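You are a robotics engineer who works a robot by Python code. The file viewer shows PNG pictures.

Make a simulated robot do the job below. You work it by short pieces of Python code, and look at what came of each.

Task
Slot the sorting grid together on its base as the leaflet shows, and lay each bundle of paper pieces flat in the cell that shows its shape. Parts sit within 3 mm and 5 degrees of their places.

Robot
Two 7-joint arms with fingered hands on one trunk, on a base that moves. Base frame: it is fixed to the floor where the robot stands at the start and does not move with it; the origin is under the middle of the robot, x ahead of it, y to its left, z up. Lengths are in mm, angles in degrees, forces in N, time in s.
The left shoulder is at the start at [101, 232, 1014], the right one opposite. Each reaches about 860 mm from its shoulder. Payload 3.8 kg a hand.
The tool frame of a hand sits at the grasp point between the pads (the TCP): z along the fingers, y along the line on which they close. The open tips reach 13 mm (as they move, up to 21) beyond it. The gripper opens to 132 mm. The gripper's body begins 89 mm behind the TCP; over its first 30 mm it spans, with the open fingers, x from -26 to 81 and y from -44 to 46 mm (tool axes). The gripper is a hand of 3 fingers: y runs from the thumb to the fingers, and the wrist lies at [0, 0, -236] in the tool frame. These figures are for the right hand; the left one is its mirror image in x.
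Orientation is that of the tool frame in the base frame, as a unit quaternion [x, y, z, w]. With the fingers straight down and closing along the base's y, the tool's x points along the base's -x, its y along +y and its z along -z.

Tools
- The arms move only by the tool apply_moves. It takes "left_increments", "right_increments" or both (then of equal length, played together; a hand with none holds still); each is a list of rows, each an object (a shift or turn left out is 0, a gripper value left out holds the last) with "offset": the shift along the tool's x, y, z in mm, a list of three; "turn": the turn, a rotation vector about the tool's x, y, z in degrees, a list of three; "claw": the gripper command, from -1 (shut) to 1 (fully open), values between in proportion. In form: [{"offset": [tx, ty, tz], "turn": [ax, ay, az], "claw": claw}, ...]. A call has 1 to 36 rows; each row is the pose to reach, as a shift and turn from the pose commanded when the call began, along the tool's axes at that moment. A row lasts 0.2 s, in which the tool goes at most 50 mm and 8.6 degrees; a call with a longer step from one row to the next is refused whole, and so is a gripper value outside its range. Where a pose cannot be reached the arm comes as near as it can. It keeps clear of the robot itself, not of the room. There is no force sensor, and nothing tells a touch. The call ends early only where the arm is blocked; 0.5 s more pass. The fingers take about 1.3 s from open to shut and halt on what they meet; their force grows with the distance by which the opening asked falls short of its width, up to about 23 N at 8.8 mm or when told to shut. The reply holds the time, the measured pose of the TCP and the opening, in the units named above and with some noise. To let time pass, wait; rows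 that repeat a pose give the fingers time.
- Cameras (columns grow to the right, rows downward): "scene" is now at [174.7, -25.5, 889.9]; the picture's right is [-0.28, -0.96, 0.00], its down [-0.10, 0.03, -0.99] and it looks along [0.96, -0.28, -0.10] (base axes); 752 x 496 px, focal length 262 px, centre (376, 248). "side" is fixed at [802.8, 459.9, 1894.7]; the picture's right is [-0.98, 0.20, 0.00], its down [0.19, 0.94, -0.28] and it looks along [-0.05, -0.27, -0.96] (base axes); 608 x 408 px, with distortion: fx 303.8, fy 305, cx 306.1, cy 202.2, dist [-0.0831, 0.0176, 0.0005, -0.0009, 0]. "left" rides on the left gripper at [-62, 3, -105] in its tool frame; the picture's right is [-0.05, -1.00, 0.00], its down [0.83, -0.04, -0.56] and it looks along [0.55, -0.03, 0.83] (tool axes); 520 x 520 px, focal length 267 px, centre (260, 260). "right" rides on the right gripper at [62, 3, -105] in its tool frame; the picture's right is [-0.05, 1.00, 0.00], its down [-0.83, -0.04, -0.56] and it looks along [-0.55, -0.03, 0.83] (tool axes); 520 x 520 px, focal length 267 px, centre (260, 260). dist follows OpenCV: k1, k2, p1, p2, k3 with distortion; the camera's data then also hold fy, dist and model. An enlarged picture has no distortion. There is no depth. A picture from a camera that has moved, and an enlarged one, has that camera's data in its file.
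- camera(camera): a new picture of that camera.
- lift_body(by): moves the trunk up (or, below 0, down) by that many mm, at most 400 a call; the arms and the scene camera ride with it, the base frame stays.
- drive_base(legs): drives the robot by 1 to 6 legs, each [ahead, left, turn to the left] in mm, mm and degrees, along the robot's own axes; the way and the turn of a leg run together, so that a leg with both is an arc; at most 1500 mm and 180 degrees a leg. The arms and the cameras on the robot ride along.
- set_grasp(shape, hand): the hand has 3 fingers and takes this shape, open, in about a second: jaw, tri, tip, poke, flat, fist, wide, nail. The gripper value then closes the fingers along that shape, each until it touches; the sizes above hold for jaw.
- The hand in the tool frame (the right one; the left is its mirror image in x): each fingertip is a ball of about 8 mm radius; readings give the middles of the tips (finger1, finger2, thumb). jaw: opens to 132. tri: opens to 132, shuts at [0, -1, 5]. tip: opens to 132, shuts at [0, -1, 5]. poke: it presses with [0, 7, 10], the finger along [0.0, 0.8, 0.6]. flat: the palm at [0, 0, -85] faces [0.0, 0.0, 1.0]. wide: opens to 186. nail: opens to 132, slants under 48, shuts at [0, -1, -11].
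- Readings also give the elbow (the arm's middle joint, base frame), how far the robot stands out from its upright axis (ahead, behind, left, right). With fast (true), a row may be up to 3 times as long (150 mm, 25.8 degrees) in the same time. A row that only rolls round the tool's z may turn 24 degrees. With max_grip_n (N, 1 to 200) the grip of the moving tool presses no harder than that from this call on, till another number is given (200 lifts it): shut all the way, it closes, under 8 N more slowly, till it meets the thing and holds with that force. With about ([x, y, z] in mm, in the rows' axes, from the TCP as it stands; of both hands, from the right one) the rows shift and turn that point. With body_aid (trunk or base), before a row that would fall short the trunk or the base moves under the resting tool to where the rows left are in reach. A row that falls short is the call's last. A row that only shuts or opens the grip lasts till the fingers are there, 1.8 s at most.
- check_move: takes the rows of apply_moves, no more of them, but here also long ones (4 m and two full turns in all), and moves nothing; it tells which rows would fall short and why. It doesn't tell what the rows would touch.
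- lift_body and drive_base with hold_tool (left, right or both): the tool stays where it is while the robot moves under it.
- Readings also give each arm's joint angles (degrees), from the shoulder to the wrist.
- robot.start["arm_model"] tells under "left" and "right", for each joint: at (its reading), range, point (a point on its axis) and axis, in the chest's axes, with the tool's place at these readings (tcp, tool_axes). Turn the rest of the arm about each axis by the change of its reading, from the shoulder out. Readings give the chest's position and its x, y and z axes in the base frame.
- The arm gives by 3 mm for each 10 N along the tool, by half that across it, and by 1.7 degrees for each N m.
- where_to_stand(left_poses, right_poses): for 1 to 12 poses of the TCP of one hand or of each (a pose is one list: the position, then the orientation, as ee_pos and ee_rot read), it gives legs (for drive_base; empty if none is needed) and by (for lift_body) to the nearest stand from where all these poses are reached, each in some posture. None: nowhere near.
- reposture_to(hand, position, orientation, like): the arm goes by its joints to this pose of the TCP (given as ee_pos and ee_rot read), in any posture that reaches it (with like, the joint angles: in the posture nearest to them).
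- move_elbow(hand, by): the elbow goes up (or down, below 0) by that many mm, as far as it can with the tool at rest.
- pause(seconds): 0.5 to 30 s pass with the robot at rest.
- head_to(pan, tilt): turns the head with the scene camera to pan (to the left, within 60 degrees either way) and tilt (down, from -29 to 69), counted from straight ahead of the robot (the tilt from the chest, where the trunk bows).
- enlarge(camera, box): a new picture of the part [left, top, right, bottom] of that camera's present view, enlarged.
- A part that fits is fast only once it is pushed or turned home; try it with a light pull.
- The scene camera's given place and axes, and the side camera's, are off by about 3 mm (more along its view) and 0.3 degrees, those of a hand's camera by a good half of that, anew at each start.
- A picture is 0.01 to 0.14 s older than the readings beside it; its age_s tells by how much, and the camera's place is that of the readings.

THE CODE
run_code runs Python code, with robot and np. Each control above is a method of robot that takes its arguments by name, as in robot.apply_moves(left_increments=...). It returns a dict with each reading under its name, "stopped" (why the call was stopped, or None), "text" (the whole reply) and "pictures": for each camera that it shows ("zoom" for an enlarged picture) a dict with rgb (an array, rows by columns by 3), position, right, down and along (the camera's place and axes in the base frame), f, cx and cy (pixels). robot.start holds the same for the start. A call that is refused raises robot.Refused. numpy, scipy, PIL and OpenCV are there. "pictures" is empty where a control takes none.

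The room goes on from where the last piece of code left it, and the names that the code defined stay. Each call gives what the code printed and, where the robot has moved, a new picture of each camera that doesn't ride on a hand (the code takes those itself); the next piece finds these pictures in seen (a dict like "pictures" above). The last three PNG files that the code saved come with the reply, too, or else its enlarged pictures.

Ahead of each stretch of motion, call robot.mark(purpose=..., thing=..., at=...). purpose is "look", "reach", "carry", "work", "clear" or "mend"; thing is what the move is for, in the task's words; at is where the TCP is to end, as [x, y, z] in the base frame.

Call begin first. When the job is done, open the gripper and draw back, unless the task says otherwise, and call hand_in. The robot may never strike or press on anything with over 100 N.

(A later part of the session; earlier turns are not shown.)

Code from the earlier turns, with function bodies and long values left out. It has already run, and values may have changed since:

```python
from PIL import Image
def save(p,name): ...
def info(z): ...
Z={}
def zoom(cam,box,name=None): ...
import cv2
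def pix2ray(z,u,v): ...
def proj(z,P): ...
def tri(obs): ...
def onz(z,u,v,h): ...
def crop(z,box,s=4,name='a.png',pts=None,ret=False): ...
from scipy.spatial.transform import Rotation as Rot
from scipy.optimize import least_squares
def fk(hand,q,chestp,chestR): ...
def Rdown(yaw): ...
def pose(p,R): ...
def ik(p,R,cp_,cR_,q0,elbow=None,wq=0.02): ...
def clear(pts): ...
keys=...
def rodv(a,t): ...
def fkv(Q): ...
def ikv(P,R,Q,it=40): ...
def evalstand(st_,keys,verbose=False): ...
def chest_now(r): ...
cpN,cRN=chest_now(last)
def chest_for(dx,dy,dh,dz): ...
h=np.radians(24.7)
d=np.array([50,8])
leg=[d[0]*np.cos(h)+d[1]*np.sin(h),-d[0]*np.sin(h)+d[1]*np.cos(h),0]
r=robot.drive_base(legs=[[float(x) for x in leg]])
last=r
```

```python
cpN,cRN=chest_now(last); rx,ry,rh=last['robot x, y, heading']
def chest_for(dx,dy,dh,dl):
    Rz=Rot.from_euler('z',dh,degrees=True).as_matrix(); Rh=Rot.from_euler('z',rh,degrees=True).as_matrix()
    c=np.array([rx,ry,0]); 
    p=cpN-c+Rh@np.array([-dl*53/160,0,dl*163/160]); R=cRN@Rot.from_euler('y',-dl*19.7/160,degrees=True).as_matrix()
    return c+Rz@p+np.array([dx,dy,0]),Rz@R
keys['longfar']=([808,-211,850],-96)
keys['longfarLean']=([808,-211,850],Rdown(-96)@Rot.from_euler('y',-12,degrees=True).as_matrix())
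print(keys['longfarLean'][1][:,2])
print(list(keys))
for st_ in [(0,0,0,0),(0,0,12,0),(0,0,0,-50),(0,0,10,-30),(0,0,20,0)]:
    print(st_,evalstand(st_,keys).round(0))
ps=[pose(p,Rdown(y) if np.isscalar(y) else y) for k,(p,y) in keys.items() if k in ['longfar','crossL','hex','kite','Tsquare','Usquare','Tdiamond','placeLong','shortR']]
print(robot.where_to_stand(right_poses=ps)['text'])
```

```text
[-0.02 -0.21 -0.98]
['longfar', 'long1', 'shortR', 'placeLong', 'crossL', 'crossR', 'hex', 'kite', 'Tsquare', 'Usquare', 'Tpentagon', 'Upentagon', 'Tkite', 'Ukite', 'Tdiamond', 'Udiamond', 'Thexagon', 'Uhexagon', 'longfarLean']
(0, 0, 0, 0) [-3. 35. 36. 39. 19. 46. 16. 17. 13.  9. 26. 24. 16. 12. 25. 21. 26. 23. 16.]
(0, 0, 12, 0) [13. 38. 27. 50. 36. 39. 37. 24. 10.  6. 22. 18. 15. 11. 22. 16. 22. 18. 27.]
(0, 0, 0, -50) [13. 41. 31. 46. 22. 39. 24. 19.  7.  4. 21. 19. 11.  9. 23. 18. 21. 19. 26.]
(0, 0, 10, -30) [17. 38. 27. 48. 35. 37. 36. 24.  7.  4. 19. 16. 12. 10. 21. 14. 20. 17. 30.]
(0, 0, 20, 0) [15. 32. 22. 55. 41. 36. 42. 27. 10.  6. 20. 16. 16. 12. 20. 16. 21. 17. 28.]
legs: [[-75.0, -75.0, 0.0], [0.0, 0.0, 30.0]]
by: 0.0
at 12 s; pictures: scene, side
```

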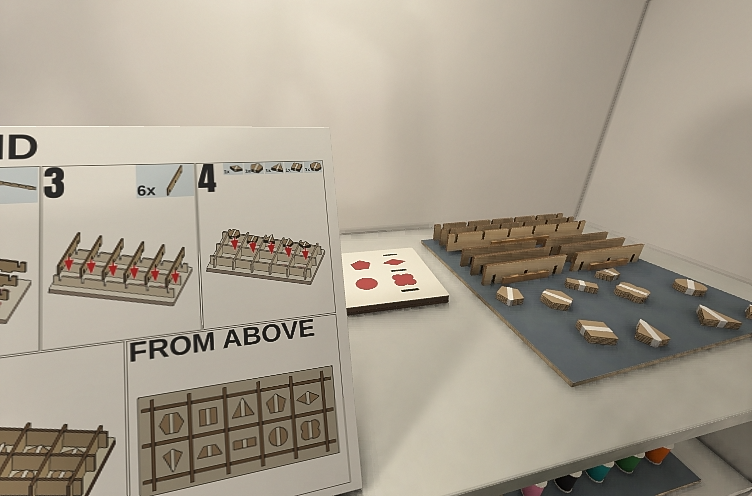

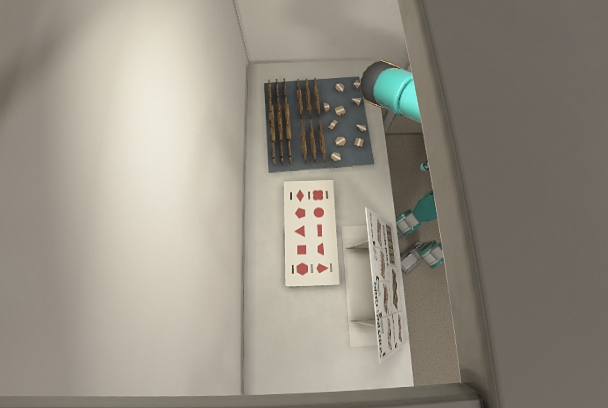

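```python
from scipy import ndimage as ndi
def Rz_(a): return Rot.from_euler('z',a,degrees=True).as_matrix()
CORR={'right':np.zeros(6),'scene':np.zeros(6),'side':np.zeros(6)}
class Cam:
    def __init__(s,z,kind,pid=None):
        s.rgb=z['rgb']; s.kind=kind; s.f=z['f']; s.cx=z['cx']; s.cy=z['cy']; s.pid=pid
        M=np.array([z['right'],z['down'],z['along']],float).T; u,_,vt=np.linalg.svd(M); s.R0=u@vt; s.p0=np.array(z['position'],float)
        s.extra=np.zeros(6); s.img=s.rgb.astype(np.float32)
    def pose(s,c=None):
        c=(CORR[s.kind]+s.extra) if c is None else c
        return s.p0+s.R0@c[:3], s.R0@Rot.from_rotvec(np.radians(c[3:])).as_matrix()
    def proj(s,P,c=None):
        p,R=s.pose(c); X=(np.asarray(P,float)-p)@R
        return np.stack([s.cx-.5+s.f*X[...,0]/X[...,2],s.cy-.5+s.f*X[...,1]/X[...,2]],-1)
    def depth(s,P):
        p,R=s.pose(); return ((np.asarray(P,float)-p)@R)[...,2]
    def rays(s,uv,c=None):
        p,R=s.pose(c); uv=np.asarray(uv,float)
        d=np.stack([(uv[...,0]+.5-s.cx)/s.f,(uv[...,1]+.5-s.cy)/s.f,np.ones(uv.shape[:-1])],-1)@R.T
        return p,d
    def onz(s,uv,h,c=None):
        p,d=s.rays(uv,c); return p+d*((h-p[2])/d[...,2])[...,None]
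    def sample(s,uv):
        uv=np.asarray(uv); sh=uv.shape[:-1]; q=uv.reshape(-1,2)
        return np.stack([ndi.map_coordinates(s.img[...,k],[q[:,1],q[:,0]],order=1,mode='constant',cval=np.nan) for k in range(3)],-1).reshape(*sh,3)
BASE=np.array([746.3,256.6,796.5,-9.32])
def b2w(wuz,B=None):
    B=BASE if B is None else B; wuz=np.asarray(wuz,float)
    return wuz@Rz_(B[3]).T+B[:3]
def w2b(P,B=None):
    B=BASE if B is None else B
    return (np.asarray(P,float)-B[:3])@Rz_(B[3])
def ortho(cam,B,wr,ur,z=0,s=4):
    # picture: right = -u, up = +w
    ws=np.arange(wr[1],wr[0],-1/s)-.5/s; us=np.arange(ur[1],ur[0],-1/s)-.5/s
    Wg,Ug=np.meshgrid(ws,us,indexing='ij'); P=b2w(np.stack([Wg,Ug,np.full_like(Wg,z)],-1),B)
    uv=cam.proj(P).astype(np.float32); uv[cam.depth(P)<1]=-99
    return cv2.remap(cam.rgb,uv[...,0],uv[...,1],cv2.INTER_CUBIC)
CM={k:Cam(Z[k],'side','side') for k in ['sd_b1','sd_b2','sd_t1','sd_t2','sd_t3','sd_t4']}
CM.update({k:Cam(Z[k],'right','rA') for k in ['r0','r1','r2','r3']})
CM.update({k:Cam(Z[k],'right','rB') for k in ['rB_base','rB_tray','rB_tray2']})
CM.update({k:Cam(Z[k],'scene','sA') for k in ['s_base','s_tray']})
CM.update({k:Cam(Z[k],'scene','sB') for k in ['sB_base','sB_t1','sB_t2','sB_t3']})
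o1=ortho(CM['sd_b1'],BASE,(-100,100),(-200,200),0,4); o2=ortho(CM['sd_b2'],BASE,(-100,100),(-200,200),0,4)
o=o1.copy(); o[:,:750]=o2[:,:750]
Image.fromarray(o).save('a.png')
g=o[...,1].astype(float); m=(g<135).astype(np.uint8)
cs,_=cv2.findContours(m,cv2.RETR_LIST,cv2.CHAIN_APPROX_NONE)
for c in cs:
    A=cv2.contourArea(c)
    if 2000<A<40000:
        M=cv2.moments(c); cu=200-(M['m10']/M['m00']+.5)/4; cw=100-(M['m01']/M['m00']+.5)/4
        ap=cv2.approxPolyDP(c,4,True)[:,0]; 
        print('w,u',round(cw,2),round(cu,2),'area',round(A/16),[(round(100-(y+.5)/4-cw,1),round(200-(x+.5)/4-cu,1)) for x,y in ap.tolist()])
```

```text
w,u -68.29 -135.47 area 196 [(2.9, 15.3), (-3.3, 15.1), (-3.1, -15.4), (3.2, -15.2)]
w,u -34.28 0.18 area 718 [(7.7, 21.9), (-8.3, 21.4), (-7.8, -22.1), (8.2, -21.8)]
w,u -35.47 68.05 area 705 [(-8.4, 22.8), (-8.7, -22.9), (11.3, -11.2), (11.1, 11.6)]
w,u -33.98 136.12 area 750 [(17.6, 0.5), (7.6, 17.3), (-25.1, -0.2), (7.9, -17.0)]
w,u -34.26 -67.57 area 1142 [(19.1, -3.3), (18.9, 3.9), (15.9, 10.7), (11.1, 15.7), (4.6, 18.7), (-4.1, 18.9), (-11.1, 15.7), (-15.9, 10.7), (-18.9, 3.7), (-18.9, -3.6), (-15.6, -11.1), (-10.9, -15.8), (-4.1, -18.8), (4.1, -18.8), (11.6, -15.3), (15.6, -11.1)]
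w,u -34.31 -135.54 area 1350 [(17.2, 15.7), (9.2, 19.7), (3.4, 18.7), (-0.1, 15.9), (-7.8, 19.7), (-16.1, 16.9), (-19.6, 8.4), (-16.1, -0.1), (-18.3, -2.8), (-19.6, -8.6), (-17.3, -15.6), (-10.1, -19.6), (-4.8, -19.1), (-0.3, -16.1), (2.7, -18.3), (9.7, -19.6), (16.7, -16.3), (19.4, -9.8), (19.2, -5.3), (16.2, -0.3), (19.4, 6.9)]
w,u -0.4 -135.65 area 197 [(3.0, 15.3), (-3.2, 15.0), (-3.0, -15.2), (3.3, -14.7)]
w,u 33.49 -135.74 area 696 [(-0.1, 24.1), (-13.9, 0.9), (-0.1, -24.1), (14.1, -0.1)]
w,u 33.59 67.82 area 1049 [(16.0, 16.1), (-16.0, 16.1), (-16.2, -15.9), (15.8, -16.2)]
w,u 33.76 135.92 area 1281 [(19.4, 10.7), (-1.1, 21.7), (-19.1, 11.2), (-19.1, -11.0), (-0.1, -22.0), (18.9, -11.5)]
w,u 33.72 -67.66 area 1062 [(6.7, 20.0), (-16.8, 12.5), (-16.8, -12.5), (6.7, -20.0), (20.9, 0.3)]
w,u 33.82 0.26 area 833 [(24.8, 0.4), (-12.4, 21.6), (-12.7, -21.6)]
w,u 67.5 -135.66 area 194 [(3.1, 15.3), (-3.1, 15.3), (-3.1, -15.2), (3.1, -15.2)]
w,u 67.77 135.9 area 192 [(3.1, 15.2), (-3.1, 15.2), (-2.9, -15.3), (3.1, -15.3)]
w,u 54.84 89.52 area 1966 [(-145.2, 109.6), (-148.0, 108.1), (-149.0, 104.9), (36.0, 105.6), (39.8, 103.1), (40.3, -278.9), (42.3, -275.4), (43.0, -251.9), (42.5, 14.6), (44.3, 86.9), (39.5, 107.1), (30.0, 110.4)]
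at 12 s; pictures: a.png
```

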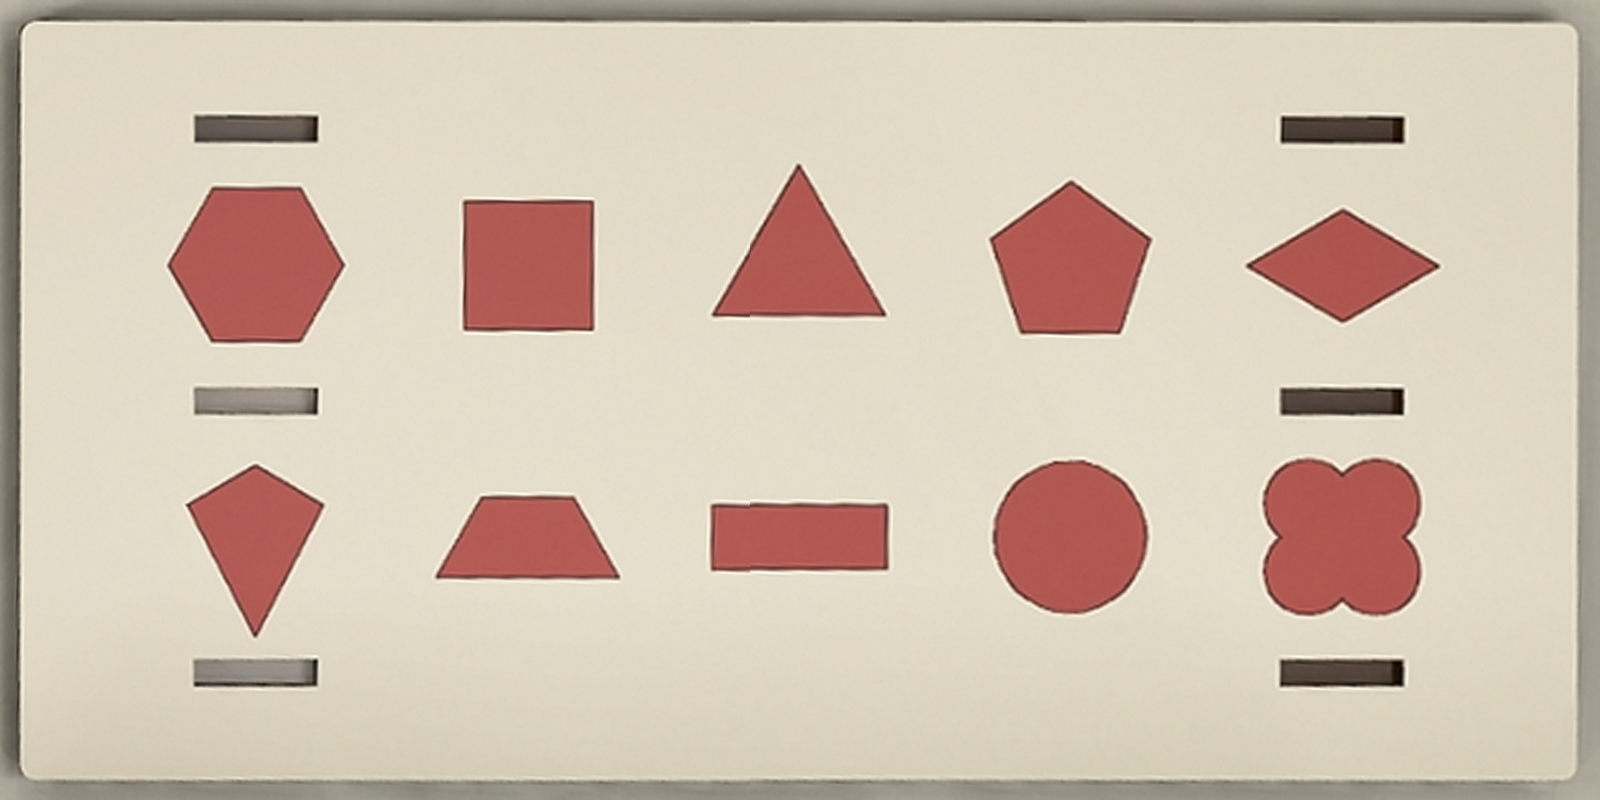

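```python
def reg(n,R,a0=0): a=np.radians(a0+360*np.arange(n)/n); return np.column_stack([R*np.cos(a),R*np.sin(a)])
def quat_outline():
    pts=[]
    half=np.degrees(np.arccos(-8.5/11))-45   # half angle about the diagonal
    half=45+np.degrees(np.arcsin(8.5/11))
    for k in range(4):
        c=45+90*k; cc=8.5*np.sqrt(2)*np.array([np.cos(np.radians(c)),np.sin(np.radians(c))])
        for a in np.linspace(c-half,c+half,13)[:-1]: pts.append(cc+11*np.array([np.cos(np.radians(a)),np.sin(np.radians(a))]))
    return np.array(pts)
SH={'hexagon':reg(6,22,30),'square':reg(4,16*2**.5,45),'triangle':reg(3,25),'pentagon':reg(5,21),'diamond':np.array([[14,0],[0,24],[-14,0],[0,-24.]]),
'kite':np.array([[18,0],[8,17],[-25,0],[8,-17.]]),'trapezoid':np.array([[10,-11.5],[10,11.5],[-10,23],[-10,-23]]),'rect':np.array([[8,-22],[8,22],[-8,22],[-8,-22.]]),'circle':reg(36,19),'quatre':quat_outline()}
CELL={k:np.array([34. if i<5 else -34.,136.-68*(i%5)]) for i,k in enumerate(SH)}
def polysamp(V,step=3.,margin=1.5):
    P=[];T=[]
    for a,b in zip(V,np.roll(V,-1,0)):
        L=np.linalg.norm(b-a); t=(b-a)/L
        ss=[L/2] if L<2*margin+step else np.linspace(margin,L-margin,int((L-2*margin)/step)+1)
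        for s in ss: P.append(a+t*s); T.append(t)
    return np.array(P),np.array(T)
def z3(P,z=0): P=np.asarray(P,float); return np.concatenate([P,np.full(P.shape[:-1]+(1,),float(z))],-1)
BP=[];BT=[];BN=[]
for k in SH:
    P,T=polysamp(SH[k]); BP.append(P+CELL[k]); BT.append(T); BN+= [k]*len(P)
for w in (-68,0,68):
    for u in (-136,136):
        P,T=polysamp(np.array([[3.3,-15.3],[3.3,15.3],[-3.3,15.3],[-3.3,-15.3]])); BP.append(P+[w,u]); BT.append(T); BN+=['slot']*len(P)
BP=z3(np.concatenate(BP)); BT=z3(np.concatenate(BT)); BO=np.cross(BT,[0,0,1.]); BN=np.array(BN)   # BO: outward
def edges(cam,P,T,O=None,L=6,wts=(0,1,0),pol=0,thr=6,sig=0.8):
    """search along image normal; O: 3D outward dir (sets the sign); pol=+1: brighter outside"""
    uv=cam.proj(P); t=cam.proj(P+T*0.5)-uv; tl=np.linalg.norm(t,axis=1,keepdims=True); t=t/np.maximum(tl,1e-9)
    n=np.column_stack([-t[:,1],t[:,0]])
    if O is not None: n*=np.sign(np.sum(n*(cam.proj(P+O*0.5)-uv),1)+1e-12)[:,None]
    s=np.arange(-L-2,L+2.01,0.25)
    prof=0
    for o in (-1.5,-.75,0,.75,1.5): prof=prof+cam.sample(uv[:,None]+t[:,None]*o+n[:,None]*s[None,:,None])/5
    ok=np.isfinite(prof).all((1,2))&(cam.depth(P)>20); prof=np.nan_to_num(prof)
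    G=ndi.gaussian_filter1d(prof,sig*4,axis=1,order=1,mode='nearest')*4
    if wts is None: g=np.linalg.norm(G,axis=2)/1.7
    else:
        g=G@np.array(wts,float); g=g*pol if pol else np.abs(g)
    g=g[:,8:-8]; s=s[8:-8]; i=np.clip(g.argmax(1),1,len(s)-2); r=np.arange(len(P))
    a,b,c=g[r,i-1],g[r,i],g[r,i+1]; d=s[i]+0.25*np.clip(0.5*(a-c)/np.minimum(a-2*b+c,-1e-9),-1,1)
    ok&=(b>thr)&(b>=a)&(b>=c)
    return uv+n*d[:,None],n,ok,d
def base_obs(cam,L=6,B=None):
    B=BASE if B is None else B
    P=b2w(BP,B); T=BT@Rz_(B[3]).T; O=BO@Rz_(B[3]).T
    m,n,ok,d=edges(cam,P,T,O,L=L,wts=(0,1,0),pol=1,thr=12)
    ins=cam.sample(m-n*3); out=cam.sample(m+n*3.5)
    with np.errstate(invalid='ignore'):
        red=(ins[:,0]>1.45*ins[:,1])&(ins[:,0]>1.45*ins[:,2])&(np.abs(ins[:,1]-ins[:,2])<0.25*ins[:,1])
        wh=(out[:,1]>0.86*out[:,0])&(out[:,0]>0.95*out[:,1])&(out[:,1]>1.35*ins[:,1])
    ok&=wh&np.where(BN=='slot',ins[:,0]>=0.95*ins[:,1],red)
    return dict(idx=np.where(ok)[0],m=m[ok],n=n[ok],d=d[ok])
def draw(cam,segs,name=None,s=2,pts=None,col=(0,255,0),box=None):
    x0,y0,x1,y1=box if box else (0,0,cam.rgb.shape[1],cam.rgb.shape[0])
    im=cv2.resize(cam.rgb[y0:y1,x0:x1],None,fx=s,fy=s,interpolation=cv2.INTER_CUBIC).copy()
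    for V in segs:
        V=np.asarray(V)
        if (cam.depth(V)<10).any(): continue
        uv=(cam.proj(V)-[x0,y0]+.5)*s-.5
        cv2.polylines(im,[np.round(np.clip(uv,-1e5,1e5)*16).astype(np.int32)],False,col,1,cv2.LINE_AA,4)
    if pts is not None:
        for p in pts: cv2.circle(im,tuple(np.round(((p-[x0,y0]+.5)*s-.5)*16).astype(int).tolist()),20,(255,0,255),-1,cv2.LINE_AA,4)
    if name: Image.fromarray(im).save(name)
    return im
for k in ['sd_b1','sd_b2','r3','rB_base','sB_base','s_base']:
    o=base_obs(CM[k],L=12); print(k,len(o['idx']),np.round(np.median(o['d']),2),np.round(o['d'].std(),2))
def loop(V): return np.vstack([V,V[:1]])
def base_segs(B=None): return [b2w(z3(loop(SH[k]+CELL[k])),B) for k in SH]+[b2w(z3(loop(np.array([[3.3,-15.3],[3.3,15.3],[-3.3,15.3],[-3.3,-15.3]])+[w,u])),B) for w in (-68,0,68) for u in (-136,136)]
draw(CM['rB_base'],base_segs(),'a.png');draw(CM['sB_base'],base_segs(),'b.png',s=1);
```

```text
sd_b1 312 0.51 0.62
sd_b2 287 0.48 0.48
r3 214 0.26 1.89
rB_base 382 0.09 4.6
sB_base 125 -3.35 8.45
s_base 295 -3.79 5.28
at 12 s; pictures: a.png, b.png
```

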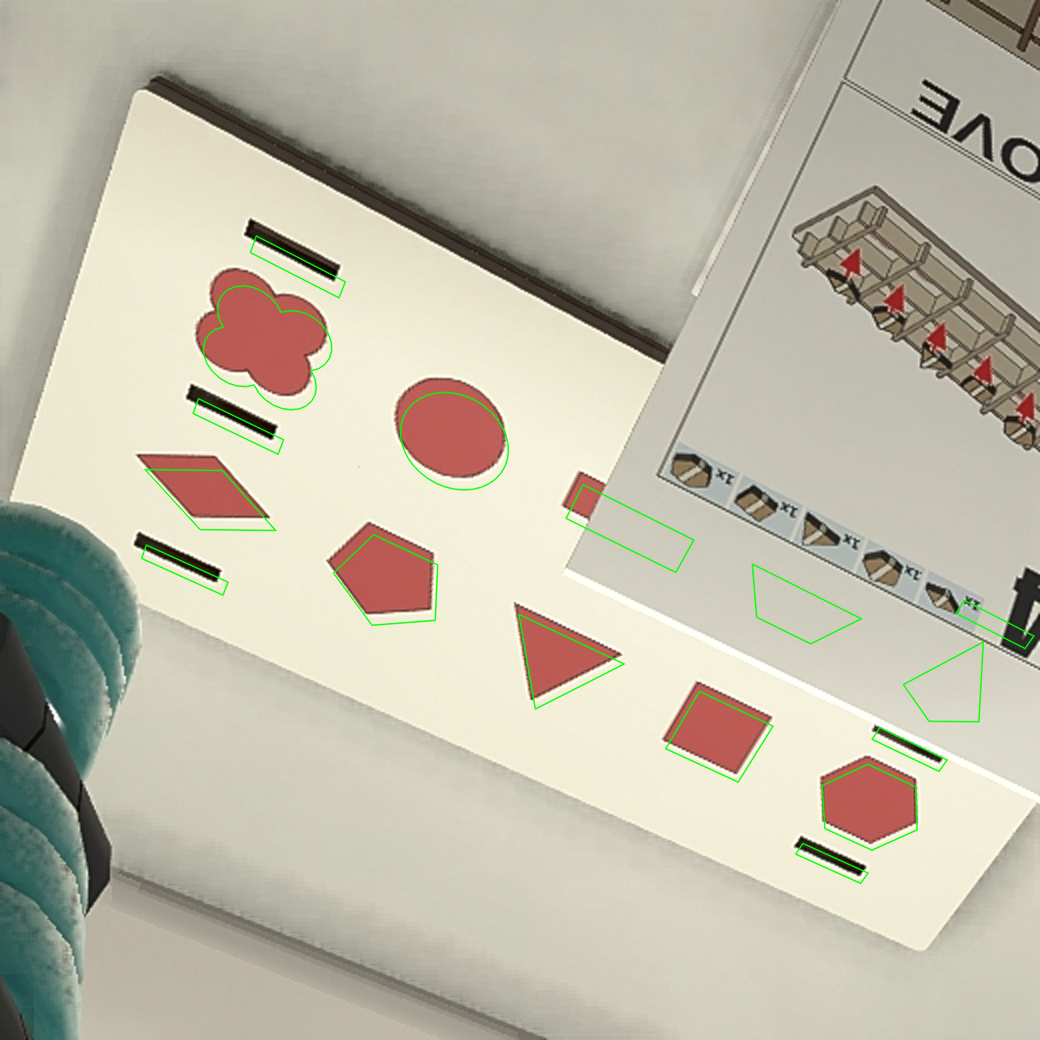

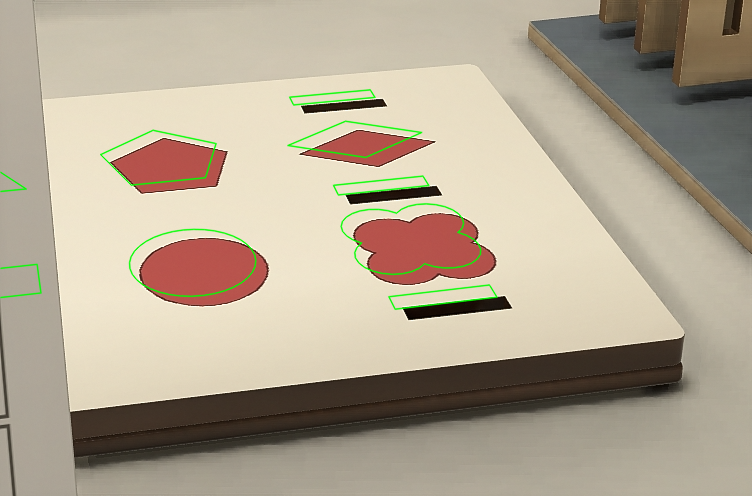

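```python
def assoc_base(cam,Ls=(20,12,6,3),B=None):
    B=BASE if B is None else B
    cam.extra=np.zeros(6)
    for L in Ls:
        o=base_obs(cam,L=L,B=B); P=b2w(BP[o['idx']],B)
        if len(P)<20: cam.extra=np.zeros(6); return None
        f=lambda x: np.concatenate([np.sum((cam.proj(P,CORR[cam.kind]+x[:6])-o['m'])*o['n'],1)+x[6],x[:3]/3,x[3:6]/0.3,x[6:]/0.3])
        s=least_squares(f,np.r_[cam.extra,0],loss='soft_l1',f_scale=max(.5,L/6)); cam.extra=s.x[:6]
    r=f(s.x)[:-7]; k=np.abs(r)<1.5
    o={a:b[k] for a,b in o.items()}; o['rms']=r[k].std(); o['extra']=cam.extra.copy(); cam.extra=np.zeros(6)
    return o
OB={}
for k in ['sd_b1','sd_b2','r3','rB_base','sB_base','s_base']:
    OB[k]=assoc_base(CM[k]); print(k,len(OB[k]['idx']),OB[k]['rms'].round(2),OB[k]['extra'])
def joint(sigp=0.3,sigr=0.03,verbose=True):
    global BASE
    ks=list(OB); pids=sorted({CM[k].pid for k in ks if CM[k].kind!='side'})
    def unpack(x):
        return x[:4],{'right':x[4:10],'scene':x[10:16],'side':x[16:22]},x[22],{p:x[23+6*i:29+6*i] for i,p in enumerate(pids)},x[23+6*len(pids):]
    def f(x):
        B,C_,sc,E,dl=unpack(x); r=[]
        for i,k in enumerate(ks):
            c=CM[k]; o=OB[k]; P=b2w(BP[o['idx']]*sc,B)
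            r.append((np.sum((c.proj(P,C_[c.kind]+E.get(c.pid,0))-o['m'])*o['n'],1)+dl[i])/0.4*min(1,(60/len(P))**.5))
        r+=[C_['right']/np.r_[[1.7]*3,[.17]*3],C_['scene']/np.r_[3,3,5,[.3]*3],C_['side']/np.r_[3,3,5,[.3]*3],[(sc-1)/0.002]]
        r+=[E[p]/np.r_[[sigp]*3,[sigr]*3] for p in pids]
        return np.concatenate(r)
    x0=np.r_[BASE,CORR['right'],CORR['scene'],CORR['side'],1,np.zeros(6*len(pids)+len(ks))]
    s=least_squares(f,x0,x_scale='jac'); B,C_,sc,E,dl=unpack(s.x); sd=np.sqrt(np.diag(np.linalg.inv(s.jac.T@s.jac)))
    BASE=B.copy(); CORR.update({k:v.copy() for k,v in C_.items()})
    if verbose:
        print('base',B,sd[:4],'scale',round(sc,4),'cost',round(s.cost,1)); 
        for i,k in enumerate(C_): print(k,C_[k],sd[4+6*i:10+6*i])
        for p in E: print(p,E[p])
    return E
joint();
```

```text
sd_b1 312 0.25 [-0.08 -0.29 -0.48  0.   -0.02 -0.06]
sd_b2 292 0.21 [-0.18  0.2   0.24  0.01 -0.02 -0.07]
r3 220 0.35 [ 0.51  3.32  6.48  0.05  0.06 -0.17]
rB_base 398 0.29 [-1.78  3.15  6.36 -0.01  0.11 -0.13]
sB_base 228 0.39 [-2.46  1.34  5.51  0.43 -0.17 -0.27]
s_base 296 0.21 [ 0.71  2.16  4.76  0.38 -0.14 -0.23]
base [742.14 254.83 800.04  -9.39] [0.73 1.04 1.38 0.08] scale 0.9998 cost 105.1
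right [-0.76  1.47  1.34  0.01  0.02 -0.1 ] [0.87 1.   1.2  0.05 0.06 0.06]
scene [ 0.11 -0.49  0.99  0.42 -0.13 -0.24] [0.98 1.38 0.69 0.04 0.09 0.04]
side [ 0.52  0.58 -3.59  0.22  0.15 -0.  ] [2.39 2.13 1.67 0.11 0.12 0.08]
rA [ 0.03 -0.07  0.05  0.01  0.   -0.01]
rB [-0.05  0.11 -0.01 -0.01 -0.    0.01]
sA [-0.07 -0.03 -0.02 -0.   -0.01 -0.  ]
sB [ 0.08  0.02  0.02  0.01  0.01 -0.  ]
at 12 s; pictures: none, as the robot has not moved
```

```python
def tri2(obs):
    A=np.zeros((3,3));b=np.zeros(3); rr=[]
    for k,u,v in obs:
        c=CM[k] if isinstance(k,str) else k
        p,d=c.rays([u,v]); d/=np.linalg.norm(d); M=np.eye(3)-np.outer(d,d); A+=M; b+=M@p; rr.append((p,d))
    P=np.linalg.solve(A,b)
    return P,np.array([np.linalg.norm(np.cross(P-p,d)) for p,d in rr])
print('long top +',tri2([('sB_t1',150,199),('r2',427,359),('sd_t2',200,306)]))
print('long bot +',tri2([('sB_t1',142,295),('r2',414,290)]))
print('long slot',tri2([('sB_t1',202,243),('r2',377,321)]))
print('short top +',tri2([('sB_t3',70,139),('r2',472,156),('sd_t2',401,287),('s_tray',137,136)]))
print('short bot +',tri2([('sB_t3',49,253),('r2',457,90)]))
print('short top -',tri2([('sB_t3',543,76),('r2',67,139),('sd_t2',376,54)]))
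print('short slot',tri2([('sB_t3',125,187),('r2',415,121),('s_tray',226,204)]))
print('holder top',tri2([('sB_t3',173,211),('r2',380,98),('s_tray',293,240)]))
print('rect top',tri2([('sB_t3',722,268),('sd_t4',205,62)]))
print('pent top',tri2([('sB_t3',284,325),('r2',432,65)]))
crop(Z['r2'],(260,250,450,380),5,'a.png'); crop(Z['sB_t1'],(40,100,280,330),4,'b.png'); crop(Z['sB_t3'],(20,110,260,280),4,'c.png')
```

```text
long top + (array([761.73, -16.03, 837.49]), array([0.69, 0.82, 0.59]))
long bot + (array([761.47, -16.58, 798.7 ]), array([0.36, 0.36]))
long slot (array([758.13, -38.07, 818.27]), array([0.55, 0.55]))
short top + (array([632.14,  -4.81, 829.99]), array([0.8 , 0.25, 2.04, 1.07]))
short bot + (array([631.45,  -3.56, 790.89]), array([0.06, 0.06]))
short top - (array([ 612.27, -175.79,  830.55]), array([0.6 , 0.36, 0.52]))
short slot (array([629.33, -26.07, 810.65]), array([0.2 , 0.43, 0.28]))
holder top (array([622.76, -40.54, 802.71]), array([0.06, 0.32, 0.3 ]))
rect top (array([ 550.16, -182.24,  793.84]), array([0.32, 0.32]))
pent top (array([575.89, -23.63, 812.01]), array([14.23, 14.23]))
at 12 s; pictures: a.png, b.png, c.png
```

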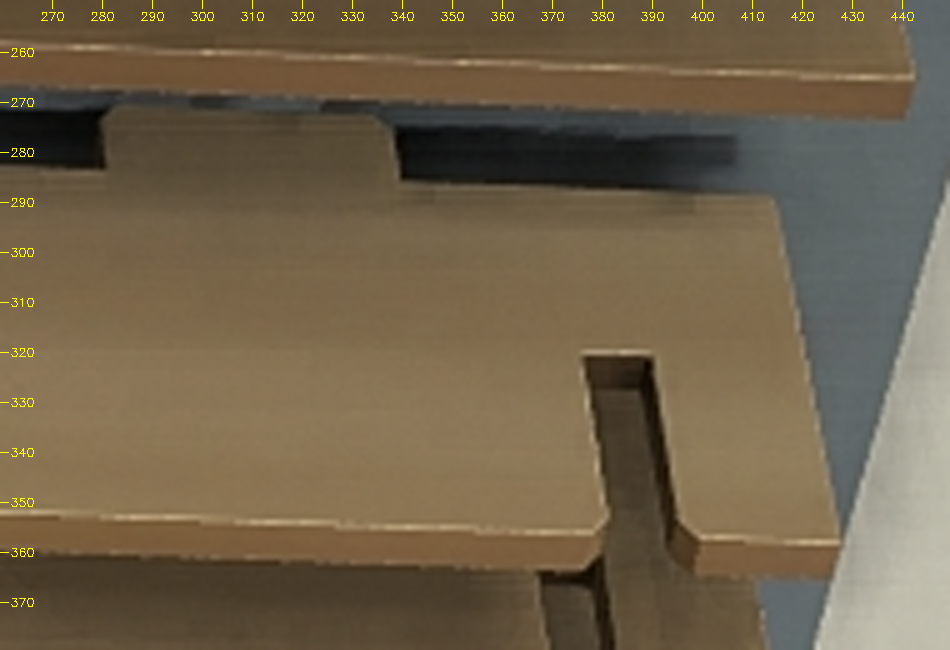

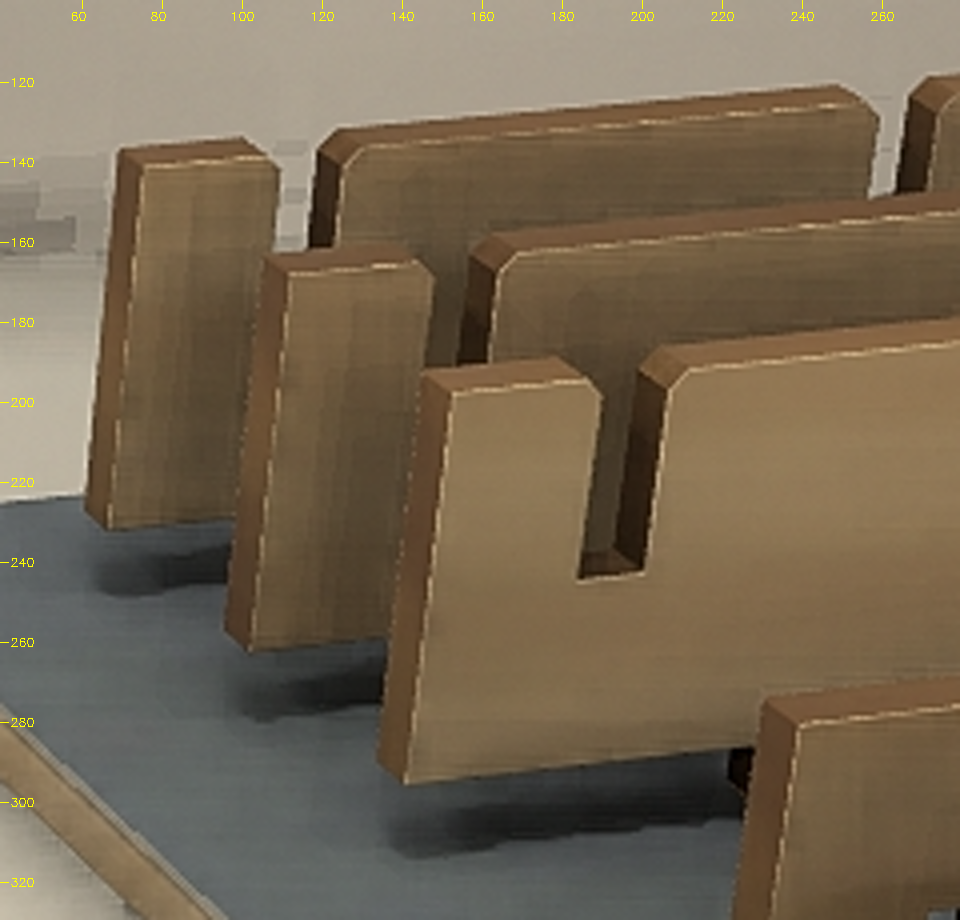

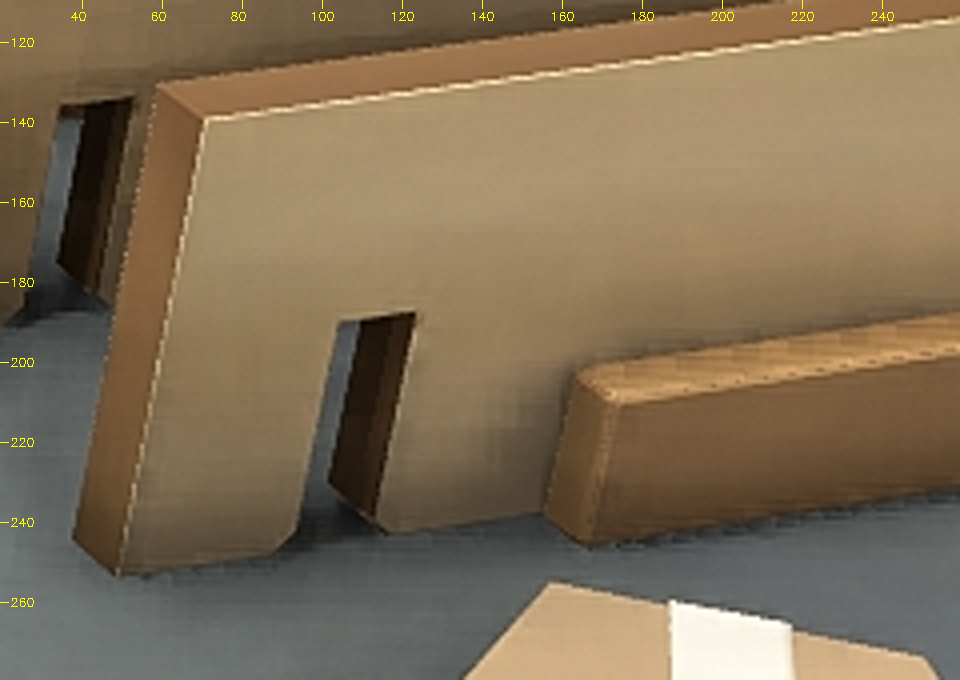

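```python
def long_outline(L=376,H=39,tab=8,sw=6.6,sd=19.7,ch=2.,tw=30):
    # (a along, b up), b=0 at the lower edge, counter-clockwise
    V=[(-L/2,0)]
    for c in (-136,136): V+=[(c-tw/2,0),(c-tw/2,-tab+1.5),(c-tw/2+1.5,-tab),(c+tw/2-1.5,-tab),(c+tw/2,-tab+1.5),(c+tw/2,0)]
    V+=[(L/2,0),(L/2,H)]
    for c in (170,102,34,-34,-102,-170): V+=[(c+sw/2+ch,H),(c+sw/2,H-ch),(c+sw/2,H-sd),(c-sw/2,H-sd),(c-sw/2,H-ch),(c-sw/2-ch,H)]
    V+=[(-L/2,H)]; return np.array(V,float)
def short_outline(L=172,H=39,sw=6.6,sd=19.7,ch=2.):
    V=[(-L/2,0)]
    for c in (-68,0,68): V+=[(c-sw/2-ch,0),(c-sw/2,ch),(c-sw/2,sd),(c+sw/2,sd),(c+sw/2,ch),(c+sw/2+ch,0)]
    V+=[(L/2,0),(L/2,H),(-L/2,H)]; return np.array(V,float)
STR=np.array([[0,0,1.],[1,0,0],[0,1,0]])  # local (a,b,t) -> (w,u,z)
class Prism:
    def __init__(s,V,th,x,M=np.eye(3),step=4.):
        s.x=np.array(x,float); s.M=M; s.step=step; s.set(V,th)   # x: pos(3), yaw, tilt about w, tilt about u
    def set(s,V,th):
        s.V=V; s.th=th; s.lo=V.min(0)-2; sz=((V.max(0)+2-s.lo)*4).astype(int)
        m=np.zeros((sz[1],sz[0]),np.uint8); cv2.fillPoly(m,[np.round((V-s.lo)*4*16).astype(np.int32)],1,cv2.LINE_8,4); s.mask=cv2.erode(m,np.ones((5,5),np.uint8))
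        I=[];F=[];S_=[]
        for i,(a,b) in enumerate(zip(V,np.roll(V,-1,0))):
            L=np.linalg.norm(b-a)
            if L<1.6: continue
            ss=[.5] if L<3+s.step/2 else np.linspace(1.5,L-1.5,max(2,int((L-3)/s.step)+1))/L
            for f in ss:
                for sg in (-1,1): I.append(i);F.append(f);S_.append(sg)
        s.I=np.array(I);s.F=np.array(F);s.S=np.array(S_)
    def RT(s,x=None):
        x=s.x if x is None else x
        return Rot.from_euler('ZXY',x[3:6],degrees=True).as_matrix()@s.M,x[:3]
    def local(s,V=None,th=None):
        V=s.V if V is None else V; th=s.th if th is None else th
        a=V[s.I]; b=V[(s.I+1)%len(V)]; t=(b-a)/np.linalg.norm(b-a,axis=1)[:,None]
        return np.column_stack([a+(b-a)*s.F[:,None],s.S*th/2]),z3(t)
    def pts(s,x=None,V=None,th=None):
        R,t=s.RT(x); P,T=s.local(V,th); return P@R.T+t,T@R.T
    def segs(s,x=None):
        R,t=s.RT(x); return [z3(loop(s.V),sg*s.th/2)@R.T+t for sg in (-1,1)]
    def hides(s,P,c):
        R,t=s.RT(); p=(P-t)@R; d=(c-t)@R-p
        lo=np.r_[s.V.min(0),-s.th/2]+.3; hi=np.r_[s.V.max(0),s.th/2]-.3
        d=np.where(np.abs(d)<1e-9,1e-9,d); t1=(lo-p)/d; t2=(hi-p)/d
        a=np.maximum(np.minimum(t1,t2).max(1),0); b=np.minimum(np.maximum(t1,t2).min(1),1); h=np.zeros(len(P),bool); k=np.where(b>a)[0]
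        if len(k):
            tt=a[k,None]+(b-a)[k,None]*np.linspace(0,1,16); q=((p[k,None,:2]+d[k,None,:2]*tt[...,None]-s.lo)*4).astype(int)
            h[k]=s.mask[np.clip(q[...,1],0,s.mask.shape[0]-1),np.clip(q[...,0],0,s.mask.shape[1]-1)].any(1)
        return h
def is_robot(c):
    c=np.nan_to_num(c); return (c[...,1]>c[...,0]*1.22)&(c[...,1]>0.93*c[...,2])
def prism_obs(cam,ob,others,L=4,thr=3,sel=None):
    P,T=ob.pts(); c=cam.pose()[0]; vis=np.ones(len(P),bool) if sel is None else sel.copy()
    R,_=ob.RT(); n1=ob.S[:,None]*R[:,2]; n2=np.cross(T,R[:,2]); v=c-P; v/=np.linalg.norm(v,axis=1)[:,None]
    f1=np.sum(n1*v,1); f2=np.sum(n2*v,1); vis&=(f1>0.0)|(f2>0.0)
    for o in others+[ob]: vis&=~o.hides(P,c)
    m,n,ok,d=edges(cam,P,T,None,L=L,wts=None,thr=thr)
    ok&=vis&~is_robot(cam.sample(m+n*3))&~is_robot(cam.sample(m-n*3))
    sil=(f1*f2<0)
    return dict(idx=np.where(ok)[0],m=m[ok],n=n[ok],d=d[ok],sil=sil[ok])
yawT=-6.55; wT=Rz_(yawT)[:,0]; uT=Rz_(yawT)[:,1]
c0=np.array([761.6,-16.2,798.6])-188*uT+3*wT
s0=np.array([622.1,-90.2,791])+3*wT
OBJ={}
for i in range(3):
    OBJ['L%d'%i]=Prism(long_outline(),6,[*(c0+32*i*wT),yawT,0,0],STR)
    OBJ['Sl%d'%i]=Prism(short_outline(),6,[*(s0+34*i*wT),yawT,0,0],STR)
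    OBJ['Sr%d'%i]=Prism(short_outline(),6,[*(s0+34*i*wT-199*uT),yawT,0,0],STR)
allsegs=lambda: sum([o.segs() for o in OBJ.values()],[])
draw(CM['sB_t1'],allsegs(),'a.png',s=2); draw(CM['sd_t1'],allsegs(),'b.png',s=2); draw(CM['r1'],allsegs(),'c.png',s=2);
```

```text
at 12 s; pictures: a.png, b.png, c.png
```

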